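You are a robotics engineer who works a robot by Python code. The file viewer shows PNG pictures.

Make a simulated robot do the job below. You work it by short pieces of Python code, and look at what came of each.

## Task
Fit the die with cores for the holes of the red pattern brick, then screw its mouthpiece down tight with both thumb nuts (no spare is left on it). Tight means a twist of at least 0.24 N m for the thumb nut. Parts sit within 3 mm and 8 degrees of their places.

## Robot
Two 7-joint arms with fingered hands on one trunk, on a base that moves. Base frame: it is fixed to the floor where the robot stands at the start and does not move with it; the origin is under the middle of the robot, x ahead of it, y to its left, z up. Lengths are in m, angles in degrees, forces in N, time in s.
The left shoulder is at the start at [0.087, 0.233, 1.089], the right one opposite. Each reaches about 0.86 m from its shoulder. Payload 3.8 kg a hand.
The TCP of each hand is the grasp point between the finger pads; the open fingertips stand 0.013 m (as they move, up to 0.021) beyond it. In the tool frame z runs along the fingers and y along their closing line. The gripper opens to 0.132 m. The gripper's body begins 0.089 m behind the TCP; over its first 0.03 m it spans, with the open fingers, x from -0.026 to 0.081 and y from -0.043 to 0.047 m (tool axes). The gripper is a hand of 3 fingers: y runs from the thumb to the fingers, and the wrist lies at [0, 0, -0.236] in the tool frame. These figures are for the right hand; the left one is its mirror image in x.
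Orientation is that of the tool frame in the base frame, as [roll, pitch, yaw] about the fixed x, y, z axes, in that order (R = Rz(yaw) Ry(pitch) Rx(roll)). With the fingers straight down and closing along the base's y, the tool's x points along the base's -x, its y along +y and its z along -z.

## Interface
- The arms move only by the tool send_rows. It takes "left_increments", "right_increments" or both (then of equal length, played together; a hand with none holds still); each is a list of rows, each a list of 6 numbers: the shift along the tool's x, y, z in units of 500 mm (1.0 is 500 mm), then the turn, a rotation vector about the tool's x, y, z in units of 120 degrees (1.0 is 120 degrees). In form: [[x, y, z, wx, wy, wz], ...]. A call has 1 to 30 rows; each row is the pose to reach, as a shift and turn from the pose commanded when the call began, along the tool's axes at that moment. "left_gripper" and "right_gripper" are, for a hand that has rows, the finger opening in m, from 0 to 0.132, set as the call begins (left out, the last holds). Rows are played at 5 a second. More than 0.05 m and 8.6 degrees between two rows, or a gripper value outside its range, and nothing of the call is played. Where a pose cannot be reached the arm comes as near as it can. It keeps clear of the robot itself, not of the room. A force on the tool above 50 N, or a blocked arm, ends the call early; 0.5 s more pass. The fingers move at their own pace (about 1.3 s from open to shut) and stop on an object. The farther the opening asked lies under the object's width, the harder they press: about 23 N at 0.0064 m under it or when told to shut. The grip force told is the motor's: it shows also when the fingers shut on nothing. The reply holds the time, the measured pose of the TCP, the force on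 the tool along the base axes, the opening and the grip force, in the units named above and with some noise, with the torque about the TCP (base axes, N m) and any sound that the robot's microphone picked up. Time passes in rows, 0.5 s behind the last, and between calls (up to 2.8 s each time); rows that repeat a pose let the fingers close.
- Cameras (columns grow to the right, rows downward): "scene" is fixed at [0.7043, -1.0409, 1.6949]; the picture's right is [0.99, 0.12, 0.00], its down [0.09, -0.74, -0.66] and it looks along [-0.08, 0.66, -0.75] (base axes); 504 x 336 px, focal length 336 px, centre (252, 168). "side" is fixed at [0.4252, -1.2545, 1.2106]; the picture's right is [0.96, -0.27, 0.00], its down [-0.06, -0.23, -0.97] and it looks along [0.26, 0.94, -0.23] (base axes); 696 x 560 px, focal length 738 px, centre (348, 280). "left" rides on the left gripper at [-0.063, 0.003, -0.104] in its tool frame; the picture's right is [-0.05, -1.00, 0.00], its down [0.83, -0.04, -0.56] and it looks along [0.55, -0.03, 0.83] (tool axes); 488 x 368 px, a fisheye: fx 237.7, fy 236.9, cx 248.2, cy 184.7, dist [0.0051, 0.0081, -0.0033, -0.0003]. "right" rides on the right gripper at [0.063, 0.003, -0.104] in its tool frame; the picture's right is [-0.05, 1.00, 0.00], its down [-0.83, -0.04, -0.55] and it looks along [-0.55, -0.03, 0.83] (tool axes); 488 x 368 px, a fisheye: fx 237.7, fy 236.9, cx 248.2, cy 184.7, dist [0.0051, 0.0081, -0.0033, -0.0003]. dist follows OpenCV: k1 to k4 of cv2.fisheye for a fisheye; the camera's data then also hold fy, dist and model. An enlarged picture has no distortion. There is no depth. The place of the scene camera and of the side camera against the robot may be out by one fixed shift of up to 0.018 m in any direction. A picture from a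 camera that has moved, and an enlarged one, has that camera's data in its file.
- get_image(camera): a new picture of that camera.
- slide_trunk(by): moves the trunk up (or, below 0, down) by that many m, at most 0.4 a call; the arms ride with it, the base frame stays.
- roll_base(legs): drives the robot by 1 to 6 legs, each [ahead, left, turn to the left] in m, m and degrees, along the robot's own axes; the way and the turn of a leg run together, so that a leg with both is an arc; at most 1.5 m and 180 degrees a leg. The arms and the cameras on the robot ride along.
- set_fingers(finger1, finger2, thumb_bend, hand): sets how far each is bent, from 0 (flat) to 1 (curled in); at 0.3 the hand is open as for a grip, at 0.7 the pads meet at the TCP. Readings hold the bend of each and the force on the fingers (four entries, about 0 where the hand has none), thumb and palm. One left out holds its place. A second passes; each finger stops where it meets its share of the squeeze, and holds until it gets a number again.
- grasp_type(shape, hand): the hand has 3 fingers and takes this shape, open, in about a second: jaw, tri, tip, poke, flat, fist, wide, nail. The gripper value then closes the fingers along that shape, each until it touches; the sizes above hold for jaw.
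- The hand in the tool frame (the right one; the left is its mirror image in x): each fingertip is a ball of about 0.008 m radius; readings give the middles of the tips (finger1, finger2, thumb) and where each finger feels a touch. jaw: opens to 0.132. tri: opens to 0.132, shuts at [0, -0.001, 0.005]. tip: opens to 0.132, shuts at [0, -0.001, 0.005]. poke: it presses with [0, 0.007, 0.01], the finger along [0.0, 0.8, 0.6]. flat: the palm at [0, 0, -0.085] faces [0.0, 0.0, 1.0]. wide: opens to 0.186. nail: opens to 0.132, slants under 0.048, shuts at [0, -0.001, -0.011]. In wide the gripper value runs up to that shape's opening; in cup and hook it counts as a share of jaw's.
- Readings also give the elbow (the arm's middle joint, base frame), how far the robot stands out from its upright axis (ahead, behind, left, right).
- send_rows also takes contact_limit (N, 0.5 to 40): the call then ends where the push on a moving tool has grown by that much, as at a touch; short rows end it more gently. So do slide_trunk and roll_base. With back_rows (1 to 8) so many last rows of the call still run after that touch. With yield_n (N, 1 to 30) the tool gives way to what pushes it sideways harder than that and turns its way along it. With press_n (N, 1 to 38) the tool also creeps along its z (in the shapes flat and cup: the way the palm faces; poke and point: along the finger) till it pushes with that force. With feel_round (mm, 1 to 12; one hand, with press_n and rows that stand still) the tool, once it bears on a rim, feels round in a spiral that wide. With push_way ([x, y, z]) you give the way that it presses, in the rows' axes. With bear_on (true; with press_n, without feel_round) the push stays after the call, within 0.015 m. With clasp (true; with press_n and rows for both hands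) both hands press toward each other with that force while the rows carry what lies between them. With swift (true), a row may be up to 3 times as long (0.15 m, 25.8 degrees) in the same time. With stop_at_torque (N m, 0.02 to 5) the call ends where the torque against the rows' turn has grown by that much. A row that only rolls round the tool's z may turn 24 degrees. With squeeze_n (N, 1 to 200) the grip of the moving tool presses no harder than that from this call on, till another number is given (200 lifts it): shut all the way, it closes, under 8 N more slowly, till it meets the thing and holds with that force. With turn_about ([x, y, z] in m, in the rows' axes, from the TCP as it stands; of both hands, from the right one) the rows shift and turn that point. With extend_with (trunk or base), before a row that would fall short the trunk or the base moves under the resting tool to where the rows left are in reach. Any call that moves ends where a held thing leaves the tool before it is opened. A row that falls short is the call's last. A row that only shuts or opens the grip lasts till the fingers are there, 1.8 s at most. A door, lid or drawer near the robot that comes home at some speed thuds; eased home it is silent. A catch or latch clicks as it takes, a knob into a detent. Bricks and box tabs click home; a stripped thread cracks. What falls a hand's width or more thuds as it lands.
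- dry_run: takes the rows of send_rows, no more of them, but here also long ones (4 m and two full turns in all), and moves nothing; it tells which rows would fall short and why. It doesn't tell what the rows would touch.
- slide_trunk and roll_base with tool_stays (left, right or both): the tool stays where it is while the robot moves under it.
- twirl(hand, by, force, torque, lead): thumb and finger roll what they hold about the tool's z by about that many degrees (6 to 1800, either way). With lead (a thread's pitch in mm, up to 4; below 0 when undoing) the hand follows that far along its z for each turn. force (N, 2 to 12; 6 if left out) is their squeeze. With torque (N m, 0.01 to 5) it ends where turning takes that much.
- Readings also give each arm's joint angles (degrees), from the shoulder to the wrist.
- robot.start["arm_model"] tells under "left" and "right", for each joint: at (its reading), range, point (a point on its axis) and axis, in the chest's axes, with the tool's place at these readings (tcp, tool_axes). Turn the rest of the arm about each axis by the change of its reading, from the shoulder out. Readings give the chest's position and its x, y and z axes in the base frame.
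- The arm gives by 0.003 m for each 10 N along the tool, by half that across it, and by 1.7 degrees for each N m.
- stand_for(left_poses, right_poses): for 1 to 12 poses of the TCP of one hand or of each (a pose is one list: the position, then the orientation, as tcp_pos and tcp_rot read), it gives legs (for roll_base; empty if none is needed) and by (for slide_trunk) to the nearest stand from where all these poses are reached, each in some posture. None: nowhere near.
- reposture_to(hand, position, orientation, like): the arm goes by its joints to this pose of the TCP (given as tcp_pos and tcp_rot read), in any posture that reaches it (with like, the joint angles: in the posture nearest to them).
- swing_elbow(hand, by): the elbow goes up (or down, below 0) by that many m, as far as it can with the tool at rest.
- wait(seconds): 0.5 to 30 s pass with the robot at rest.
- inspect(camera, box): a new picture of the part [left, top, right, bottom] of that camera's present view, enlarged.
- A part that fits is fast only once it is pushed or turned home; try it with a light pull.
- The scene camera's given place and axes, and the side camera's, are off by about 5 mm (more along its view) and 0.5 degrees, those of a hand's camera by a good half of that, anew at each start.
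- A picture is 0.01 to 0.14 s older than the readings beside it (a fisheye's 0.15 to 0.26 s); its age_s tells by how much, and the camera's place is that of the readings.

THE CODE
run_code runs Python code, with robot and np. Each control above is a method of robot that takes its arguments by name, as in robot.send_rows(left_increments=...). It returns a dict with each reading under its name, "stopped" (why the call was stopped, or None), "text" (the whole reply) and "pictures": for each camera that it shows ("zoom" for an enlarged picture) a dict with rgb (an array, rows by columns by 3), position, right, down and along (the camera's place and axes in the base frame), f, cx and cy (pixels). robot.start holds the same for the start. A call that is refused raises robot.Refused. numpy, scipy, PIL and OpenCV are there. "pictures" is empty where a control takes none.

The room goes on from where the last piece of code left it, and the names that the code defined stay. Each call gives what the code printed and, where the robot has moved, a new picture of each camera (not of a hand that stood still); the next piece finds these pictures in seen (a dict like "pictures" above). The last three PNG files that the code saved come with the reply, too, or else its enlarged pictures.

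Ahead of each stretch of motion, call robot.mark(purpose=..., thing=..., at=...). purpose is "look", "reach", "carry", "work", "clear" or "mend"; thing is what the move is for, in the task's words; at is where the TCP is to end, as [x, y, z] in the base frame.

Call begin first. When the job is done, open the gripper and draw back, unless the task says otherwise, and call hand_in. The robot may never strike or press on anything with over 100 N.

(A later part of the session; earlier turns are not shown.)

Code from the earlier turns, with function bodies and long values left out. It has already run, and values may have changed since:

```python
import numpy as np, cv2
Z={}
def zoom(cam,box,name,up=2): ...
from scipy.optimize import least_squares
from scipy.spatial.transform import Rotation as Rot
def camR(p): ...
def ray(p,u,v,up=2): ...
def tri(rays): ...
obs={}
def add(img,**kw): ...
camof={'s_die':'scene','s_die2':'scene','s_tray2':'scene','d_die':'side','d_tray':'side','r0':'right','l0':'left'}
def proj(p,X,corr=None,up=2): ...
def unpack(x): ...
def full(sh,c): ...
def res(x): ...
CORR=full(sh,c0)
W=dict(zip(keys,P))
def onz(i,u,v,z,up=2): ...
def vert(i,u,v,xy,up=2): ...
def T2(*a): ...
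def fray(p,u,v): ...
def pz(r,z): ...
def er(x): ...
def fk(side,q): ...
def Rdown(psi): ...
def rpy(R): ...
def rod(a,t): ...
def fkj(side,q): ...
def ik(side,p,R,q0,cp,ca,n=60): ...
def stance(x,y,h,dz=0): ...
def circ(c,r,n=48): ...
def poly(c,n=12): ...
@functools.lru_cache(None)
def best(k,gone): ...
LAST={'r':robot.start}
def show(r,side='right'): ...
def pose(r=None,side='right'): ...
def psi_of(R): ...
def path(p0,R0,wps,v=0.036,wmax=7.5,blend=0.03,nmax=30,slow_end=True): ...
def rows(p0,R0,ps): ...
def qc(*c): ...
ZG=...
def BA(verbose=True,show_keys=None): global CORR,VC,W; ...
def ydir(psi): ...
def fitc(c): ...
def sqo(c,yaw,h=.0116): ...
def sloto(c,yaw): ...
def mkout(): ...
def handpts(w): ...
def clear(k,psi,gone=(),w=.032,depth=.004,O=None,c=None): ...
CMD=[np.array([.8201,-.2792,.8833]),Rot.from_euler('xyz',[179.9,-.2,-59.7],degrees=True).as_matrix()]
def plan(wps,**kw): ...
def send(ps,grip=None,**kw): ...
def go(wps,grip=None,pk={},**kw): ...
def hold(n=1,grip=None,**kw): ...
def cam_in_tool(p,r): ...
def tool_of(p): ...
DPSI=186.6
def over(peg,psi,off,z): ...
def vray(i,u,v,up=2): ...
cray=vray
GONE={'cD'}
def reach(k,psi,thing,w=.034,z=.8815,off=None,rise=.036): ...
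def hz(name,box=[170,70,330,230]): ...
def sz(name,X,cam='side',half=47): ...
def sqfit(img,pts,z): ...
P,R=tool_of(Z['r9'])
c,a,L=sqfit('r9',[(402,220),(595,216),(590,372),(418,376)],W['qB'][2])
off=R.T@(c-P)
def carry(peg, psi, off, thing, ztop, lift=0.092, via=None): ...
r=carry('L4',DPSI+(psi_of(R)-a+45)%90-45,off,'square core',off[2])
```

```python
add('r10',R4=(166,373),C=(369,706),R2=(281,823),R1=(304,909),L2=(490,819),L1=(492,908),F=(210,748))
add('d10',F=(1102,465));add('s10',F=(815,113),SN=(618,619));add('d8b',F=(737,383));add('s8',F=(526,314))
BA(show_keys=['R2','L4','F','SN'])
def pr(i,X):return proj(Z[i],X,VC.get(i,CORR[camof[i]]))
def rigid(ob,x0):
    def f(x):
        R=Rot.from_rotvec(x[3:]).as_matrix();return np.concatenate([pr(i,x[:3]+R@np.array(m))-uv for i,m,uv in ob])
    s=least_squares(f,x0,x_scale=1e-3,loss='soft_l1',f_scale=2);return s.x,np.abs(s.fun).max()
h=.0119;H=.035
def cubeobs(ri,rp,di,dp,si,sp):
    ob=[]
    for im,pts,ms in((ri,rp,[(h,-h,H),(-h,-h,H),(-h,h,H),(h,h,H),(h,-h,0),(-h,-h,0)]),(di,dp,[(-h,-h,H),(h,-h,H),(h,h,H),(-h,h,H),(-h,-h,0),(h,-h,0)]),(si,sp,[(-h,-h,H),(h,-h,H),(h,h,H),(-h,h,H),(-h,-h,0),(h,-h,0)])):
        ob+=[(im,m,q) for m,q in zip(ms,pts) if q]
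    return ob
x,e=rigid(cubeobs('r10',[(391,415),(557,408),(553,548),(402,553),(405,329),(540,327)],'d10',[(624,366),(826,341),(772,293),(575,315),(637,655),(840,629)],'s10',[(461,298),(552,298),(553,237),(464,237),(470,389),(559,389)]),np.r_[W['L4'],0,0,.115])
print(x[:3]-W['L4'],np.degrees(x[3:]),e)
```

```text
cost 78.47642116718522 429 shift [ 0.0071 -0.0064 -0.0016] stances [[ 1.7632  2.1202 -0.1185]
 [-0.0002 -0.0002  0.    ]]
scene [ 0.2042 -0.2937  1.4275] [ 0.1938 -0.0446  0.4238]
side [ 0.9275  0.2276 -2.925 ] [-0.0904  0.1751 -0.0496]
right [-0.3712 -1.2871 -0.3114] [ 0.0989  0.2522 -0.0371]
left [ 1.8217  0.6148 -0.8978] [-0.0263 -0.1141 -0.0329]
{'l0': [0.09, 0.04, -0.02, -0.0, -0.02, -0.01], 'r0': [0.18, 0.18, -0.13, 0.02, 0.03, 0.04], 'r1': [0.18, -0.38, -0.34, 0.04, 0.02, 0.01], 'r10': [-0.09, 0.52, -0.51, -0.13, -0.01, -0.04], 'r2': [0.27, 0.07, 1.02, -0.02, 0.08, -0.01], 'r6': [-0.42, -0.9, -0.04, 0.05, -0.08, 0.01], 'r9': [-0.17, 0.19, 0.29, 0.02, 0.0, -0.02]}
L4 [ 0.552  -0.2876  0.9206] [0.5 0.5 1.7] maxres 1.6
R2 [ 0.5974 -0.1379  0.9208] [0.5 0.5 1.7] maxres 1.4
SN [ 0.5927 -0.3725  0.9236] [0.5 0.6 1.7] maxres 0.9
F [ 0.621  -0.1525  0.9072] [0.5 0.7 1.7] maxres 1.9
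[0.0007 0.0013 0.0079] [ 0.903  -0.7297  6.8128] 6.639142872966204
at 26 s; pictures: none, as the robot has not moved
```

```python
def seat(dxy,depth,limit=4,dyaw=0):
    c=CMD[0]+[dxy[0],dxy[1],0];R=Rot.from_euler('z',dyaw,degrees=True).as_matrix()@CMD[1]
    ds=[.002,.0045,.007,.010]+list(np.arange(.0145,depth-.003,.0045))+[depth-.001,depth+.002]
    ps=[(c-[0,0,d],R) for d in ds]
    r=send(ps,contact_limit=limit)
    if r['stopped']:CMD[:]=[np.r_[c[:2],pose(r)[0][2]],R]
    return r
r=seat([-.0007,-.0012],.0285)
sz('d11',W['L4']+[0,0,.005])
```

```text
t 28.8 stop: stopped in row 9 (right hand): the force on the tool changed by as much as was asked; the commanded pose now lies on the row's line, as far along as the tool got | pos [0.5506, -0.286, 0.9326] rot [-180.0, 0.0, -82.1] F [0.3, -0.2, 0.3] T [0.0, 0.02, -0.04] w 0.0229 gf 12.7
   tips [[0.0125, 0.0186, 0.0035], [-0.0119, 0.0169, 0.0053], [0.0, -0.0185, 0.0034]] ff [5.3, 5.5, 0.1, 0.1, 11.0, 0.1] q [-10.6, 90.2, 57.5, 129.4, -75.2, 104.6, 53.1] base [0.1156, -0.0211, 22.0] chest [0.1501, -0.0094, 1.0741]
    ["right joints allow a turn about the tool's z of: [120.0, -220.0]", "stopped in row 9 (right hand): the force on the tool changed by as much as was asked; the commanded pose now lies on the row's line, as far along as the tool got"]
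d11 {'f': 4396.4, 'cx': 1009.3, 'cy': 77.4, 'rgb': (560, 696, 3)}
at 29 s; pictures: scene, right, side, d11.png
```

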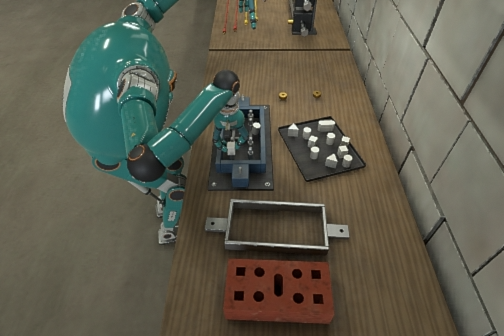

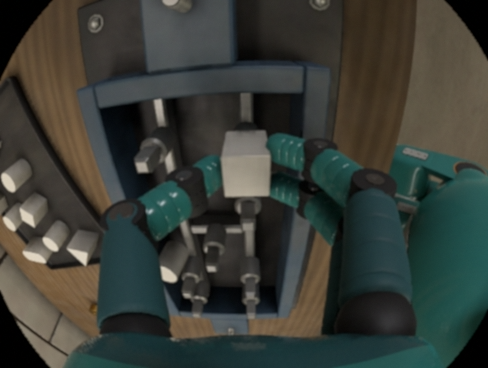

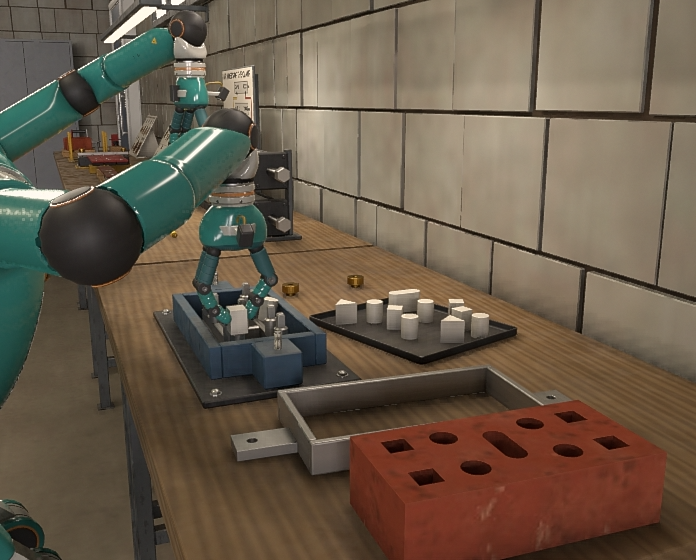

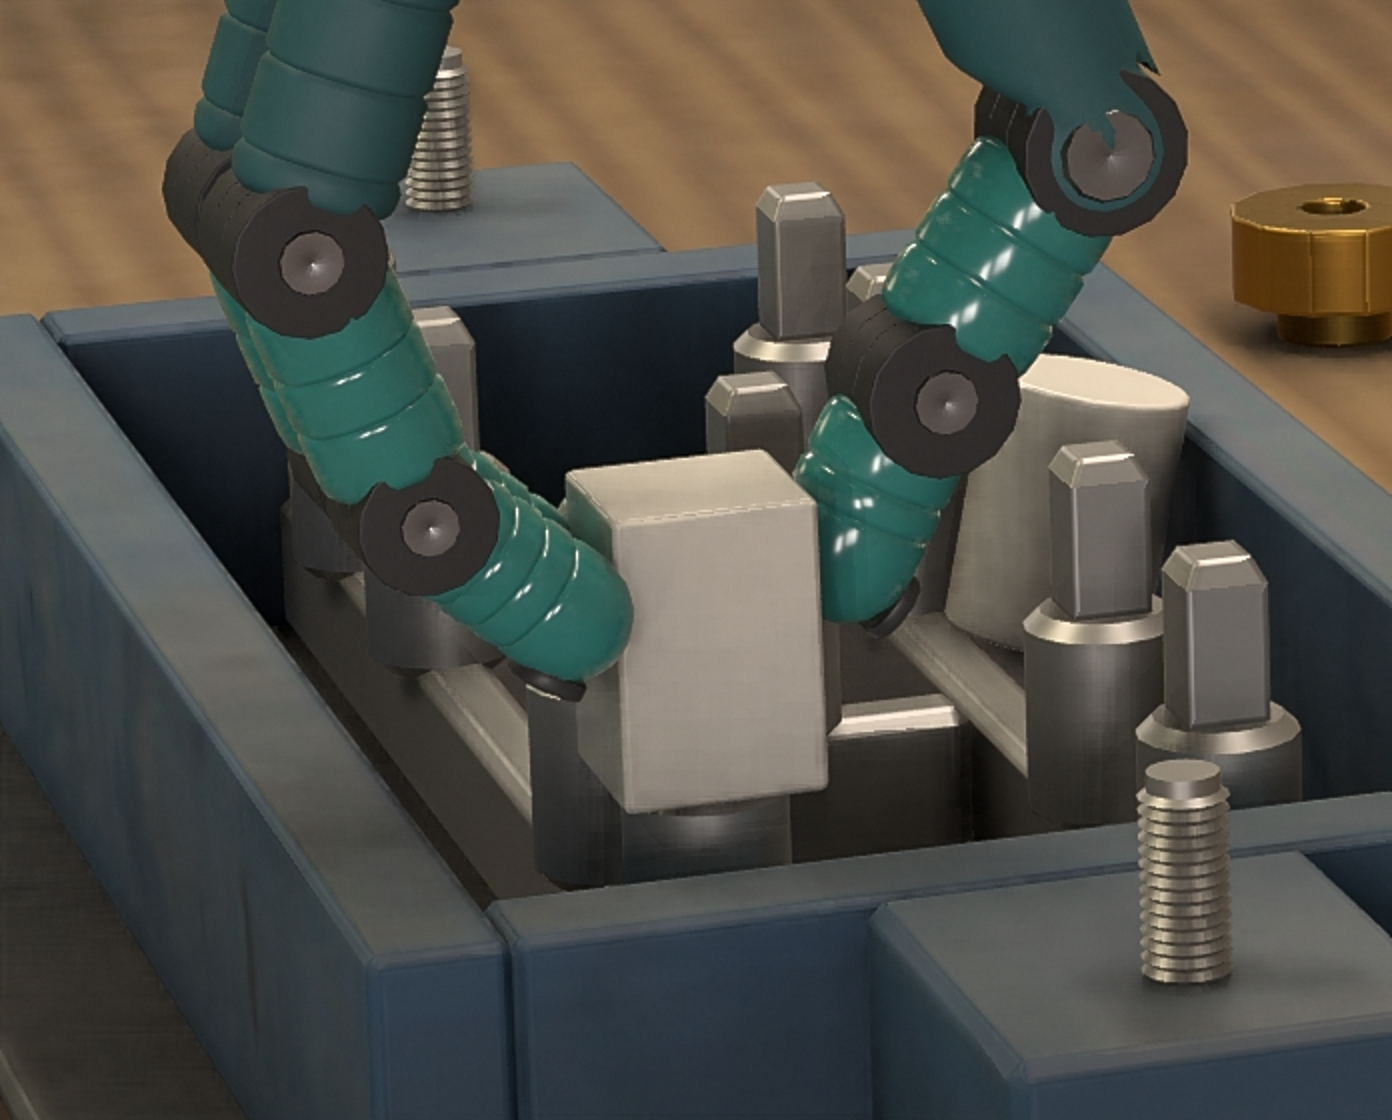

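```python
robot.mark(purpose='clear',thing='square core',at=CMD[0].tolist())
r=hold(1,grip=.031)
DC=np.mean([W[k] for k in ZG[0]],0);TH=np.arctan2(*(lambda d:(-d[0],d[1]))(W['L1']+W['R1']-W['L4']-W['R4']));print(DC,np.degrees(TH))
RD=Rot.from_euler('z',TH).as_matrix()
def D(X):return (np.atleast_2d(X)-[DC[0],DC[1],0])@RD
for k in ZG[0]+['SF','SN','F']:print(k,D(W[k]))
print('wall corner',D(T2(('d8b',503,123),('s8',562,89))[0]),D(T2(('d8b',660,104),('s8',611,87))[0]))
zw=T2(('d8b',660,104),('s8',611,87))[0][2]
print('inner edge',D([onz('s8',567,280,zw),onz('s8',573,500,zw),onz('d8b',905,445,zw),onz('d8b',1392,880,zw)]))
rim=[('d8b',q) for q in [(568,357),(903,410),(640,334),(820,430),(740,344),(720,418)]]+[('s8',q) for q in [(482,312),(570,322),(516,284),(535,346)]]+[('s10',q) for q in [(770,110),(859,121),(806,84),(824,143)]]+[('r10',q) for q in [(167,735),(252,760),(192,717),(228,778)]]
sil=[('d8b',(497,760)),('d8b',(535,540)),('d8b',(862,640)),('d8b',(893,460)),('s8',(460,390)),('s8',(549,405)),('s10',(752,185)),('s10',(838,205)),('r10',(294,678)),('r10',(228,650))]
def f(x):
    ax=np.array([x[3],x[4],1.]);ax/=np.linalg.norm(ax);o_=[]
    for i,q in rim:
        o,d=cray(i,*q);X=o+d*((x[:3]-o)@ax)/(d@ax);o_.append((np.linalg.norm(X-x[:3])-.0133)*abs(d@ax)**.5)
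    for i,q in sil[:-1]:
        o,d=cray(i,*q);n=np.cross(d,ax);o_.append(abs((x[:3]-o)@n)/np.linalg.norm(n)-.0135)
    return np.array(o_)*1e3
s=least_squares(f,np.r_[W['F'],.2,0],x_scale=1e-3);FT=s.x[:3];FA=np.r_[s.x[3:],1];FA/=np.linalg.norm(FA);print(D(FT),FA@RD,np.degrees(np.arccos(FA[2])),np.round(s.fun,1))
```

```text
t 30.1 stop: None | pos [0.5507, -0.2863, 0.9323] rot [-180.0, 0.0, -82.1] F [1.0, -0.1, 0.4] T [0.0, -0.02, 0.0] w 0.0319 gf 0.0
   tips [[0.0114, 0.0233, 0.0056], [-0.0121, 0.023, 0.0053], [-0.0003, -0.0247, 0.0045]] ff [0.0, 0.1, 0.0, 0.0, 0.0, 0.0] q [-10.6, 90.2, 57.5, 129.4, -75.2, 104.6, 53.1] base [0.1157, -0.0211, 22.0] chest [0.1502, -0.0095, 1.0741]
    ["right joints allow a turn about the tool's z of: [120.0, -220.0]"]
   err mm [ 0.   1.2 -0.3] deg [ 0.   -0.   -0.04]
[ 0.5719 -0.189   0.9207] 6.472460786950507
L1 [[-0.031   0.096   0.9206]]
L2 [[-0.0311  0.048   0.9206]]
L3 [[-0.031  -0.0476  0.9206]]
L4 [[-0.0309 -0.0958  0.9206]]
R1 [[0.031  0.0958 0.9208]]
R2 [[0.0311 0.0479 0.9208]]
R3 [[ 0.0308 -0.048   0.9209]]
R4 [[ 0.0309 -0.0959  0.9208]]
C [[ 0.     -0.0004  0.9207]]
SF [[0.0003 0.1853 0.9235]]
SN [[ 0.     -0.1847  0.9236]]
F [[0.0529 0.0307 0.9072]]
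wall corner [[0.0652 0.1445 0.9007]] [[0.0801 0.1463 0.9004]]
inner edge [[ 0.0652  0.0541  0.9004]
 [ 0.0655 -0.0406  0.9004]
 [ 0.0668  0.0318  0.9004]
 [ 0.0644 -0.0939  0.9004]]
[[0.0524 0.0304 0.9074]] [ 0.1752 -0.0162  0.9844] 10.1334212709368 [-0.2  0.1  0.3  0.5  0.   0.1 -0.3  0.1 -0.  -0.1  0.4 -0.1 -0.4 -0.5  0.2 -0.1 -0.2  0.1  0.2 -0.2 -0.3 -0.1  0.1 -0.1  0.  -0.3 -0.9]
at 30 s; pictures: scene, right, side
```

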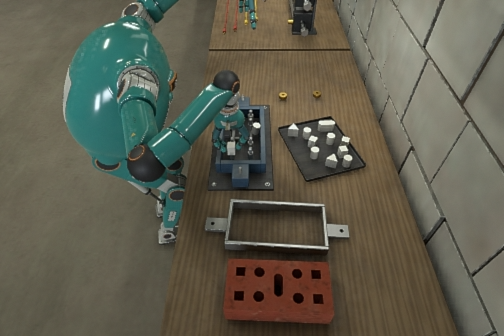

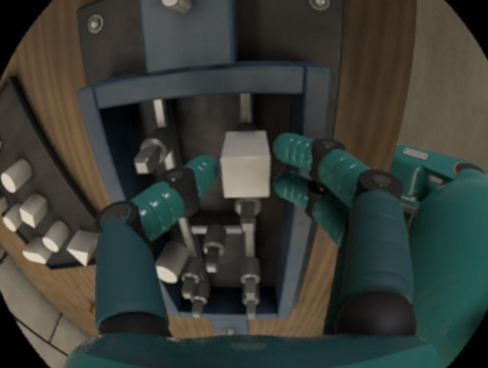

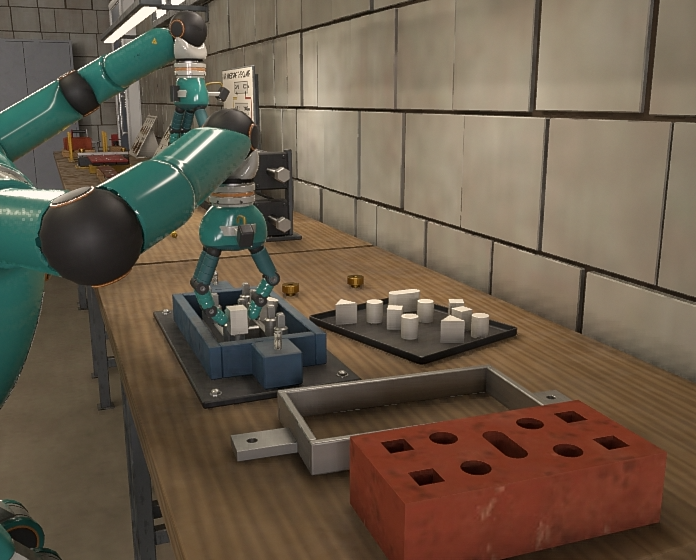

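```python
FTd=D(FT)[0];FAd=FA@RD
def obst(P):
    dw=np.hypot(np.maximum(.065-P[:,0],0),np.maximum(P[:,2]-.9004,0))
    dp=np.min([np.sqrt(np.maximum(abs(P[:,0]-a)-.005,0)**2+np.maximum(abs(P[:,1]-b)-.005,0)**2+np.maximum(P[:,2]-.9207,0)**2) for a,b in[(.031,.048),(.031,.096),(.031,-.048),(0,0)]],0)
    dq=np.hypot(np.maximum(np.hypot(P[:,0]-.031,P[:,1]-.048)-.0097,0),np.maximum(P[:,2]-.9004,0))
    return dw.min()-.0085,min(dp.min(),dq.min())-.009
for tilt in (10,0,-10):
  for depth in (.005,.008):
    for phi in (245,250,255,260):
        R=Rot.from_euler('y',tilt,degrees=True).as_matrix()@Rdown(phi)
        cen=FTd-FAd*depth;out=[]
        tcp=cen-R@np.array([0,.0015,.007])
        for w in(.030,.021):
            Hh=(handpts(w)+[0,0,.0025])@R.T+tcp;out+=list(obst(Hh))
        tips=(handpts(.021)+[0,0,.0025])[[0,10,20]]@R.T+tcp
        print(tilt,depth,phi,np.round(np.array(out)*1e3,1),'depths',np.round((FTd-tips)@FAd*1e3,1))
```

```text
10 0.005 245 [-5.7 13.1 -3.8  9.9] depths [5.4 5.2 4.8]
10 0.005 250 [-3.6 11.3 -2.1  9.2] depths [5.3 5.2 4.8]
10 0.005 255 [-1.5  9.4 -2.1  7.5] depths [5.3 5.2 4.8]
10 0.005 260 [-2.9  7.6 -3.7  5.9] depths [5.3 5.2 4.8]
10 0.008 245 [-6.4 12.6 -4.6  9.3] depths [8.4 8.2 7.8]
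10 0.008 250 [-4.3 10.8 -2.8  8.6] depths [8.3 8.2 7.8]
10 0.008 255 [-2.   8.9 -1.5  6.9] depths [8.3 8.2 7.8]
10 0.008 260 [-2.4  7.  -3.2  5.2] depths [8.3 8.2 7.8]
0 0.005 245 [-4.8 10.4 -3.3  9.3] depths [8.5 4.5 3.3]
0 0.005 250 [-3.1 11.5 -1.7  9.3] depths [8.3 4.2 3.6]
0 0.005 255 [-1.2  9.6 -2.1  7.7] depths [8.1 3.9 3.9]
0 0.005 260 [-2.9  7.6 -3.7  6. ] depths [7.8 3.6 4.2]
0 0.008 245 [-5.3  9.8 -3.4  9.2] depths [11.5  7.5  6.3]
0 0.008 250 [-3.3 10.8 -1.7  8.6] depths [11.3  7.2  6.6]
0 0.008 255 [-1.1  8.9 -1.7  6.9] depths [11.1  6.9  6.9]
0 0.008 260 [-2.6  6.9 -3.4  5.2] depths [10.8  6.6  7.2]
-10 0.005 245 [-3.2  5.7 -2.2  7.5] depths [11.5  3.9  1.8]
-10 0.005 250 [-2.1  8.5 -1.   9.3] depths [11.1  3.3  2.4]
-10 0.005 255 [-0.6  9.6 -1.6  7.7] depths [10.7  2.7  3. ]
-10 0.005 260 [-2.3  7.6 -2.9  5.9] depths [10.3  2.1  3.6]
-10 0.008 245 [-4.8  4.5 -3.1  6.4] depths [14.5  6.9  4.8]
-10 0.008 250 [-2.9  7.4 -1.5  8.5] depths [14.1  6.3  5.4]
-10 0.008 255 [-0.9  8.7 -1.7  6.8] depths [13.7  5.7  6. ]
-10 0.008 260 [-2.6  6.8 -3.4  5.1] depths [13.3  5.1  6.6]
at 30 s; pictures: none, as the robot has not moved
```

```python
Rm=RD@Rot.from_euler('y',5,degrees=True).as_matrix()@Rdown(253.5)
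TM=FT-FA*.009-Rm@np.array([0,.0015,.007])+RD@np.array([-.002,0,0])
print(TM,rpy(Rm))
robot.mark(purpose='mend',thing='round core',at=TM.tolist())
rw,ps=plan([(CMD[0]+[0,0,.036],CMD[1]),(TM+[0,0,.06],Rm),(TM+[0,0,.018],Rm)],v=.025,blend=.012);ps+=[ps[-1]]
print(len(ps),robot.dry_run(right_increments=rows(*CMD,ps))['text'])
r=send(ps,grip=None)
hz('r12',[150,60,350,260]);sz('d12',FT+[0,0,.01]);sz('s12',FT,'scene')
```

```text
[ 0.6179 -0.1515  0.9055] [178.57660032864112, 4.793606477817164, -10.087120837642834]
15 every row is in reach
right fingertips at the last pose, as now bent (base frame): [[0.625, -0.177, 0.919], [0.602, -0.173, 0.921], [0.622, -0.128, 0.92]]
t 33.3 stop: None | pos [0.618, -0.1513, 0.9231] rot [178.2, 4.7, -10.0] F [0.1, -0.6, 0.7] T [-0.01, 0.02, 0.02] w 0.0313 gf 0.1
   tips [[0.0114, 0.0233, 0.0056], [-0.0121, 0.023, 0.0053], [-0.0003, -0.0247, 0.0045]] ff [0.0, 0.0, 0.0, 0.0, 0.0, 0.1] q [-18.1, 129.8, 46.0, 110.0, -59.1, 77.2, -18.4] base [0.1157, -0.0211, 22.0] chest [0.1503, -0.0095, 1.0741]
    ["right joints allow a turn about the tool's z of: [200.0, -150.0]"]
   err mm [ 0.1  0.2 -0.4] deg [-0.39 -0.03  0.12]
r12 {'f': 491.9, 'cx': 238.8, 'cy': 310.5, 'rgb': (488, 488, 3)}
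d12 {'f': 4396.4, 'cx': 818.6, 'cy': 208.5, 'rgb': (560, 696, 3)}
s12 {'f': 1990.6, 'cx': 225.3, 'cy': 423.0, 'rgb': (336, 504, 3)}
at 33 s; pictures: scene, right, side, r12.png, d12.png, s12.png
```

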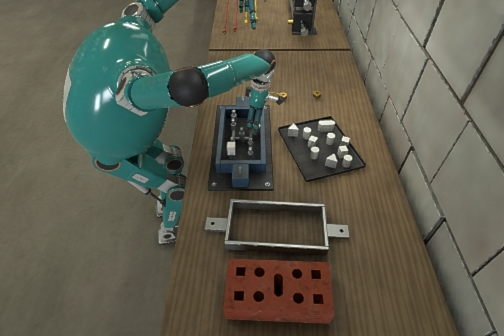

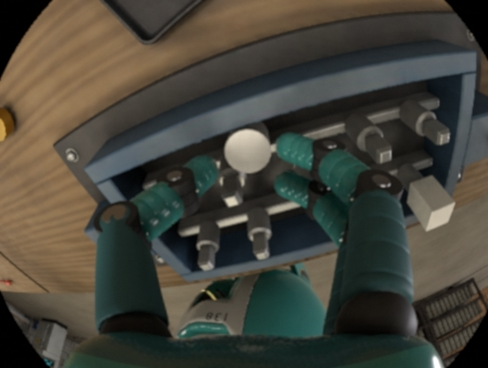

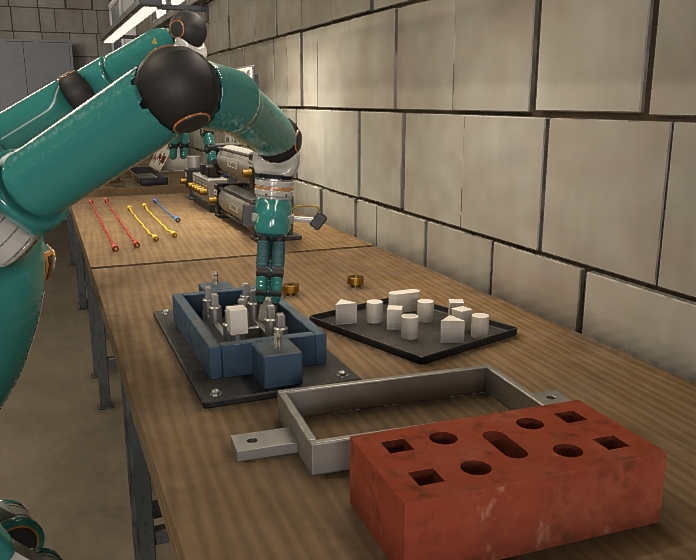

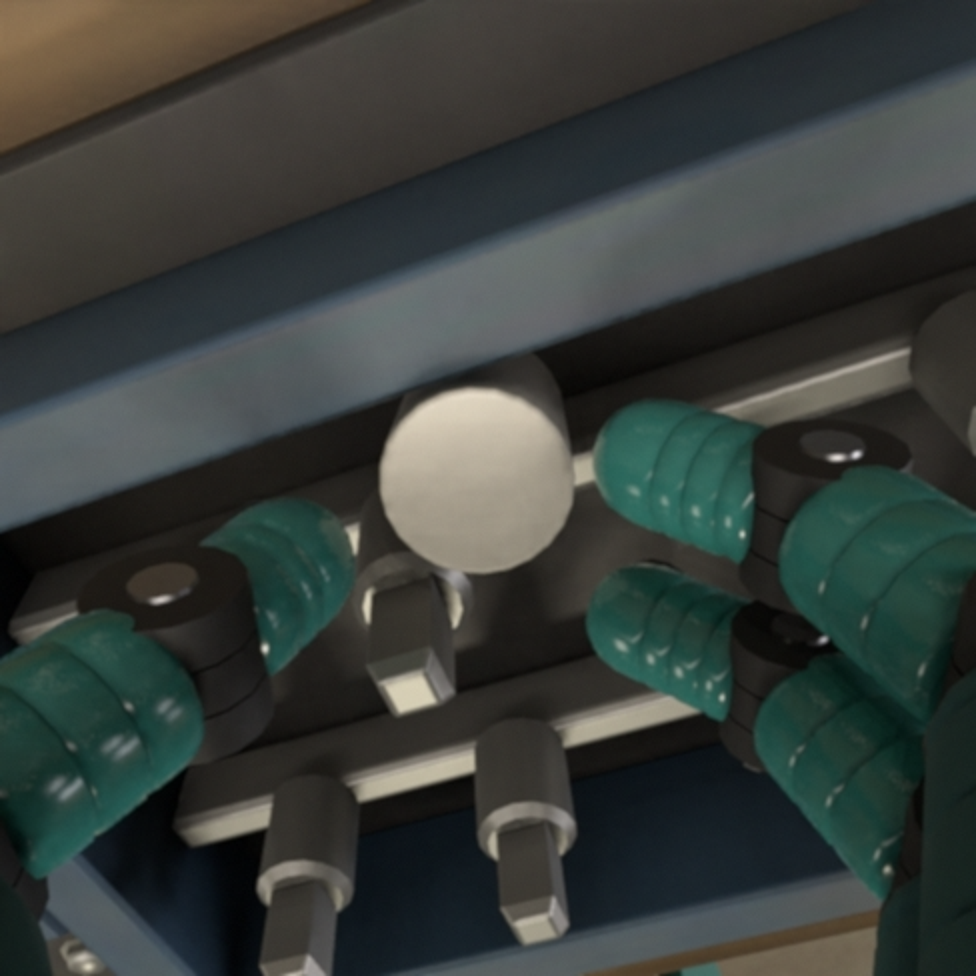

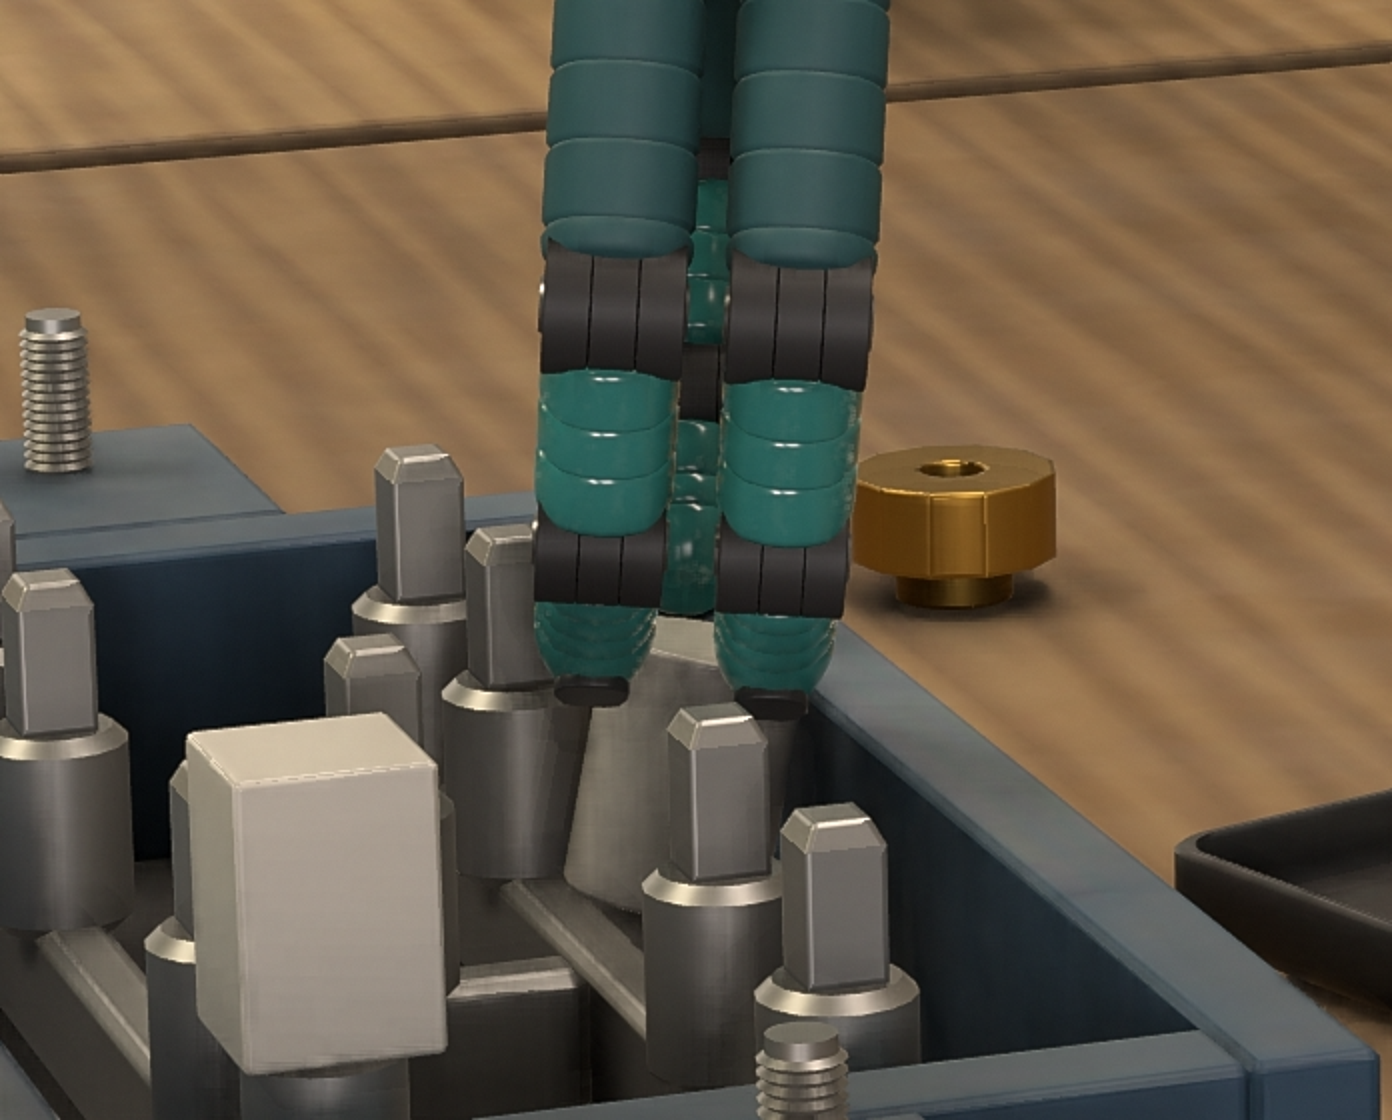

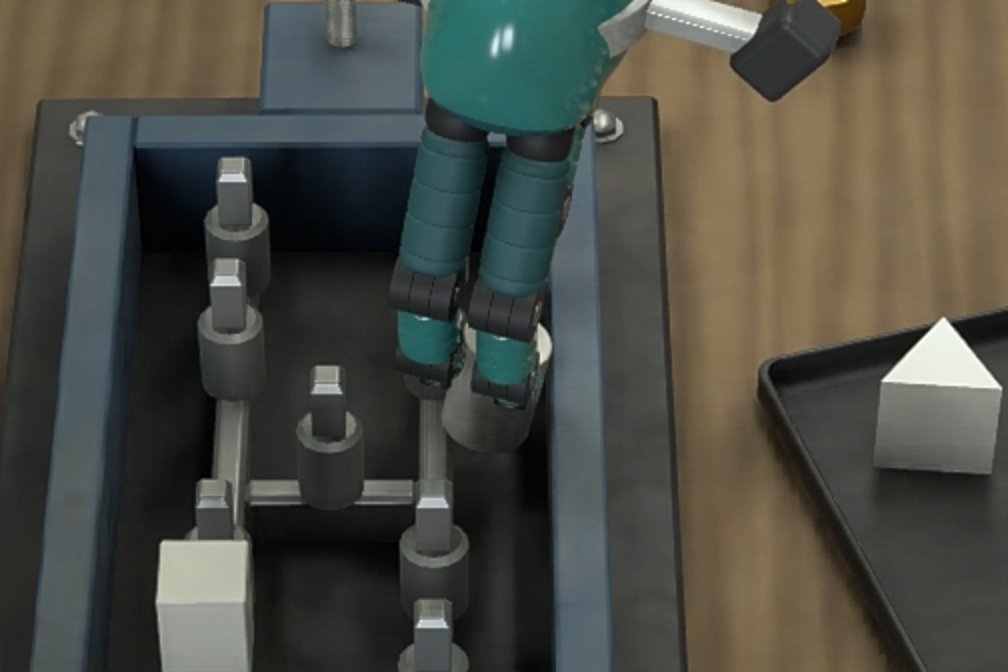

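```python
print(pr('r12',FT),pr('r12',W['R2']),pr('r12',W['L2']))
P,R=tool_of(Z['r12']);X=onz('r12',477,483,FT[2]);print(X-FT,R.T@(X-P), Rm.T@(X-FA*.009-TM))
p,R=pose()
for t in LAST['r']['right_fingertips']:
    X=p+R@(np.array(t)+[0,0,.0025]);print(pr('d12',X),pr('s12',X),pr('r12',X),D(X-[0,0,.018]))
```

```text
[476.2043 514.6497] [411.6611 724.4805] [539.0408 958.9222]
[ 0.0047 -0.0012  0.    ] [0.0076 0.0002 0.0151] [0.0068 0.0013 0.0064]
[765.884  631.8743] [511.9766 373.6792] [656.7718 481.6798] [[0.0537 0.0066 0.8968]]
[583.3292 619.1838] [435.4372 352.3208] [645.7818 638.9889] [[0.0313 0.0135 0.899 ]]
[676.2547 538.0229] [518.6914 262.1162] [284.7663 583.2578] [[0.0561 0.056  0.8974]]
at 33 s; pictures: none, as the robot has not moved
```

```python
r=show(robot.wait(seconds=.5))
hz('r13',[150,60,350,260]);print(Z['r13']['position'],Z['r12']['position'],pr('r13',FT),pr('r13',W['R2']),pr('r13',W['L2']))
```

```text
t 33.8 stop: None | pos [0.6179, -0.1514, 0.9235] rot [178.2, 4.7, -10.0] F [0.4, 0.6, -0.2] T [0.02, 0.03, -0.01] w 0.0313 gf 0.1
   tips [[0.0114, 0.0233, 0.0056], [-0.0121, 0.023, 0.0053], [-0.0003, -0.0247, 0.0045]] ff [0.0, 0.0, 0.1, 0.1, 0.0, 0.0] q [-18.0, 129.7, 46.1, 110.1, -59.1, 77.2, -18.3] base [0.1157, -0.0211, 22.0] chest [0.1503, -0.0095, 1.0741]
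r13 {'f': 491.9, 'cx': 238.8, 'cy': 310.5, 'rgb': (488, 488, 3)}
[ 0.6891 -0.1645  1.0212] [ 0.6894 -0.1643  1.0208] [475.367 511.999] [411.0277 721.7224] [538.7692 956.6974]
at 34 s; pictures: scene, side, r13.png
```

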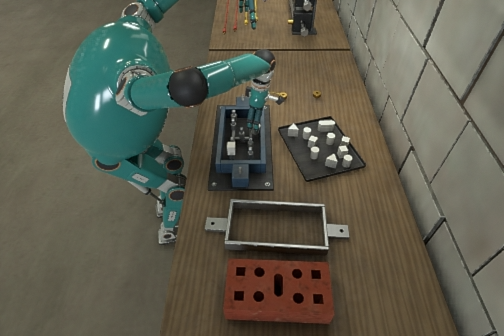

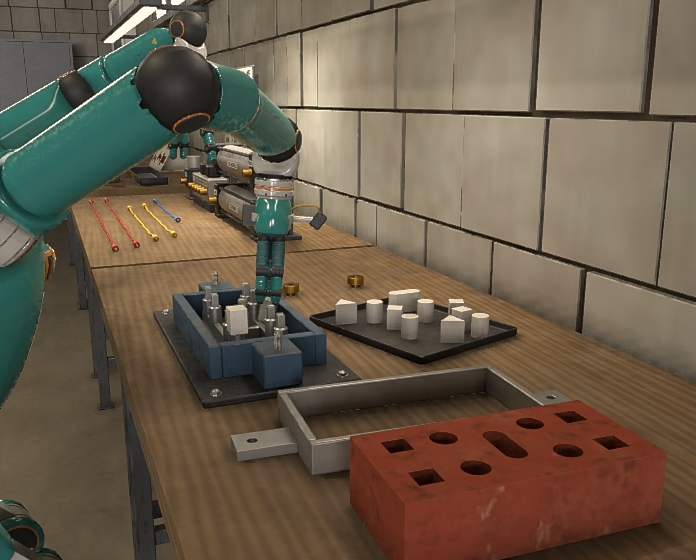

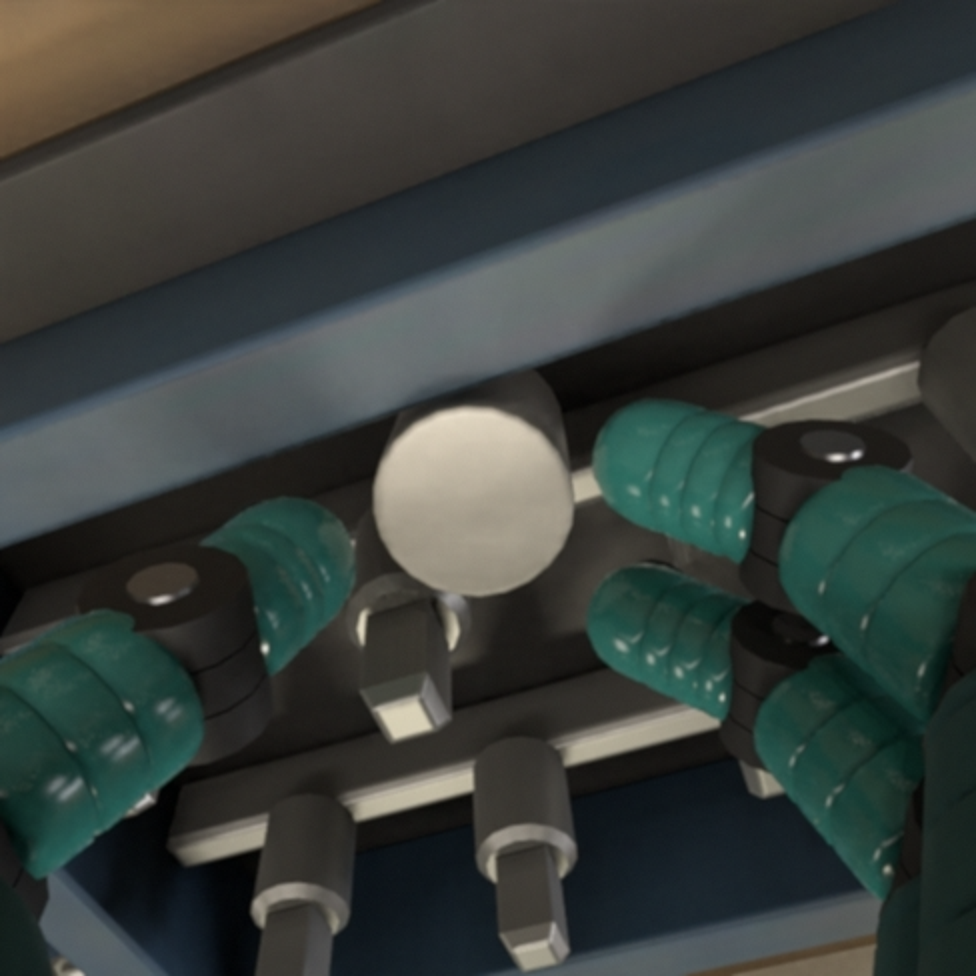

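```python
r=send([(TM+[0,0,d],Rm) for d in(.014,.009,.004,.001,-.001)],contact_limit=4)
sz('d14',FT+[0,0,.0])
if not r['stopped']:
    r=hold(3,grip=.019)
    hz('r14',[150,60,350,260]);sz('d15',FT+[0,0,.0])
```

```text
t 35.2 stop: None | pos [0.6167, -0.1522, 0.9054] rot [178.3, 4.7, -10.0] F [-2.3, 0.7, 1.9] T [0.09, -0.03, 0.08] w 0.03 gf 0.0
   tips [[0.0114, 0.0233, 0.0056], [-0.0121, 0.023, 0.0053], [-0.0003, -0.0247, 0.0045]] ff [0.0, 0.0, 0.0, 0.0, 2.5, 0.0] q [-19.9, 130.3, 44.9, 110.9, -60.2, 74.1, -18.2] base [0.1156, -0.0211, 22.0] chest [0.1499, -0.0095, 1.0742]
    ["right joints allow a turn about the tool's z of: [200.0, -150.0]"]
   err mm [-1.2 -0.7  0.9] deg [-0.29 -0.04  0.11]
d14 {'f': 4396.4, 'cx': 818.6, 'cy': 166.8, 'rgb': (560, 696, 3)}
t 36.7 stop: None | pos [0.6174, -0.1522, 0.9056] rot [178.2, 4.7, -10.1] F [0.0, -0.3, 0.5] T [0.03, -0.03, -0.04] w 0.0208 gf 6.4
   tips [[0.0118, 0.019, 0.0053], [-0.0115, 0.0168, 0.0053], [-0.0005, -0.0181, 0.004]] ff [4.1, 2.4, 0.0, 0.0, 6.7, 0.0] q [-19.9, 130.2, 44.9, 110.9, -60.3, 74.1, -18.1] base [0.1157, -0.0211, 22.0] chest [0.1502, -0.0095, 1.0741]
    ["right joints allow a turn about the tool's z of: [200.0, -150.0]"]
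   err mm [-0.5 -0.7  1.1] deg [-0.39 -0.03  0.02]
r14 {'f': 491.9, 'cx': 238.8, 'cy': 310.5, 'rgb': (488, 488, 3)}
d15 {'f': 4396.4, 'cx': 818.6, 'cy': 166.8, 'rgb': (560, 696, 3)}
at 37 s; pictures: scene, right, side, d14.png, r14.png, d15.png
```

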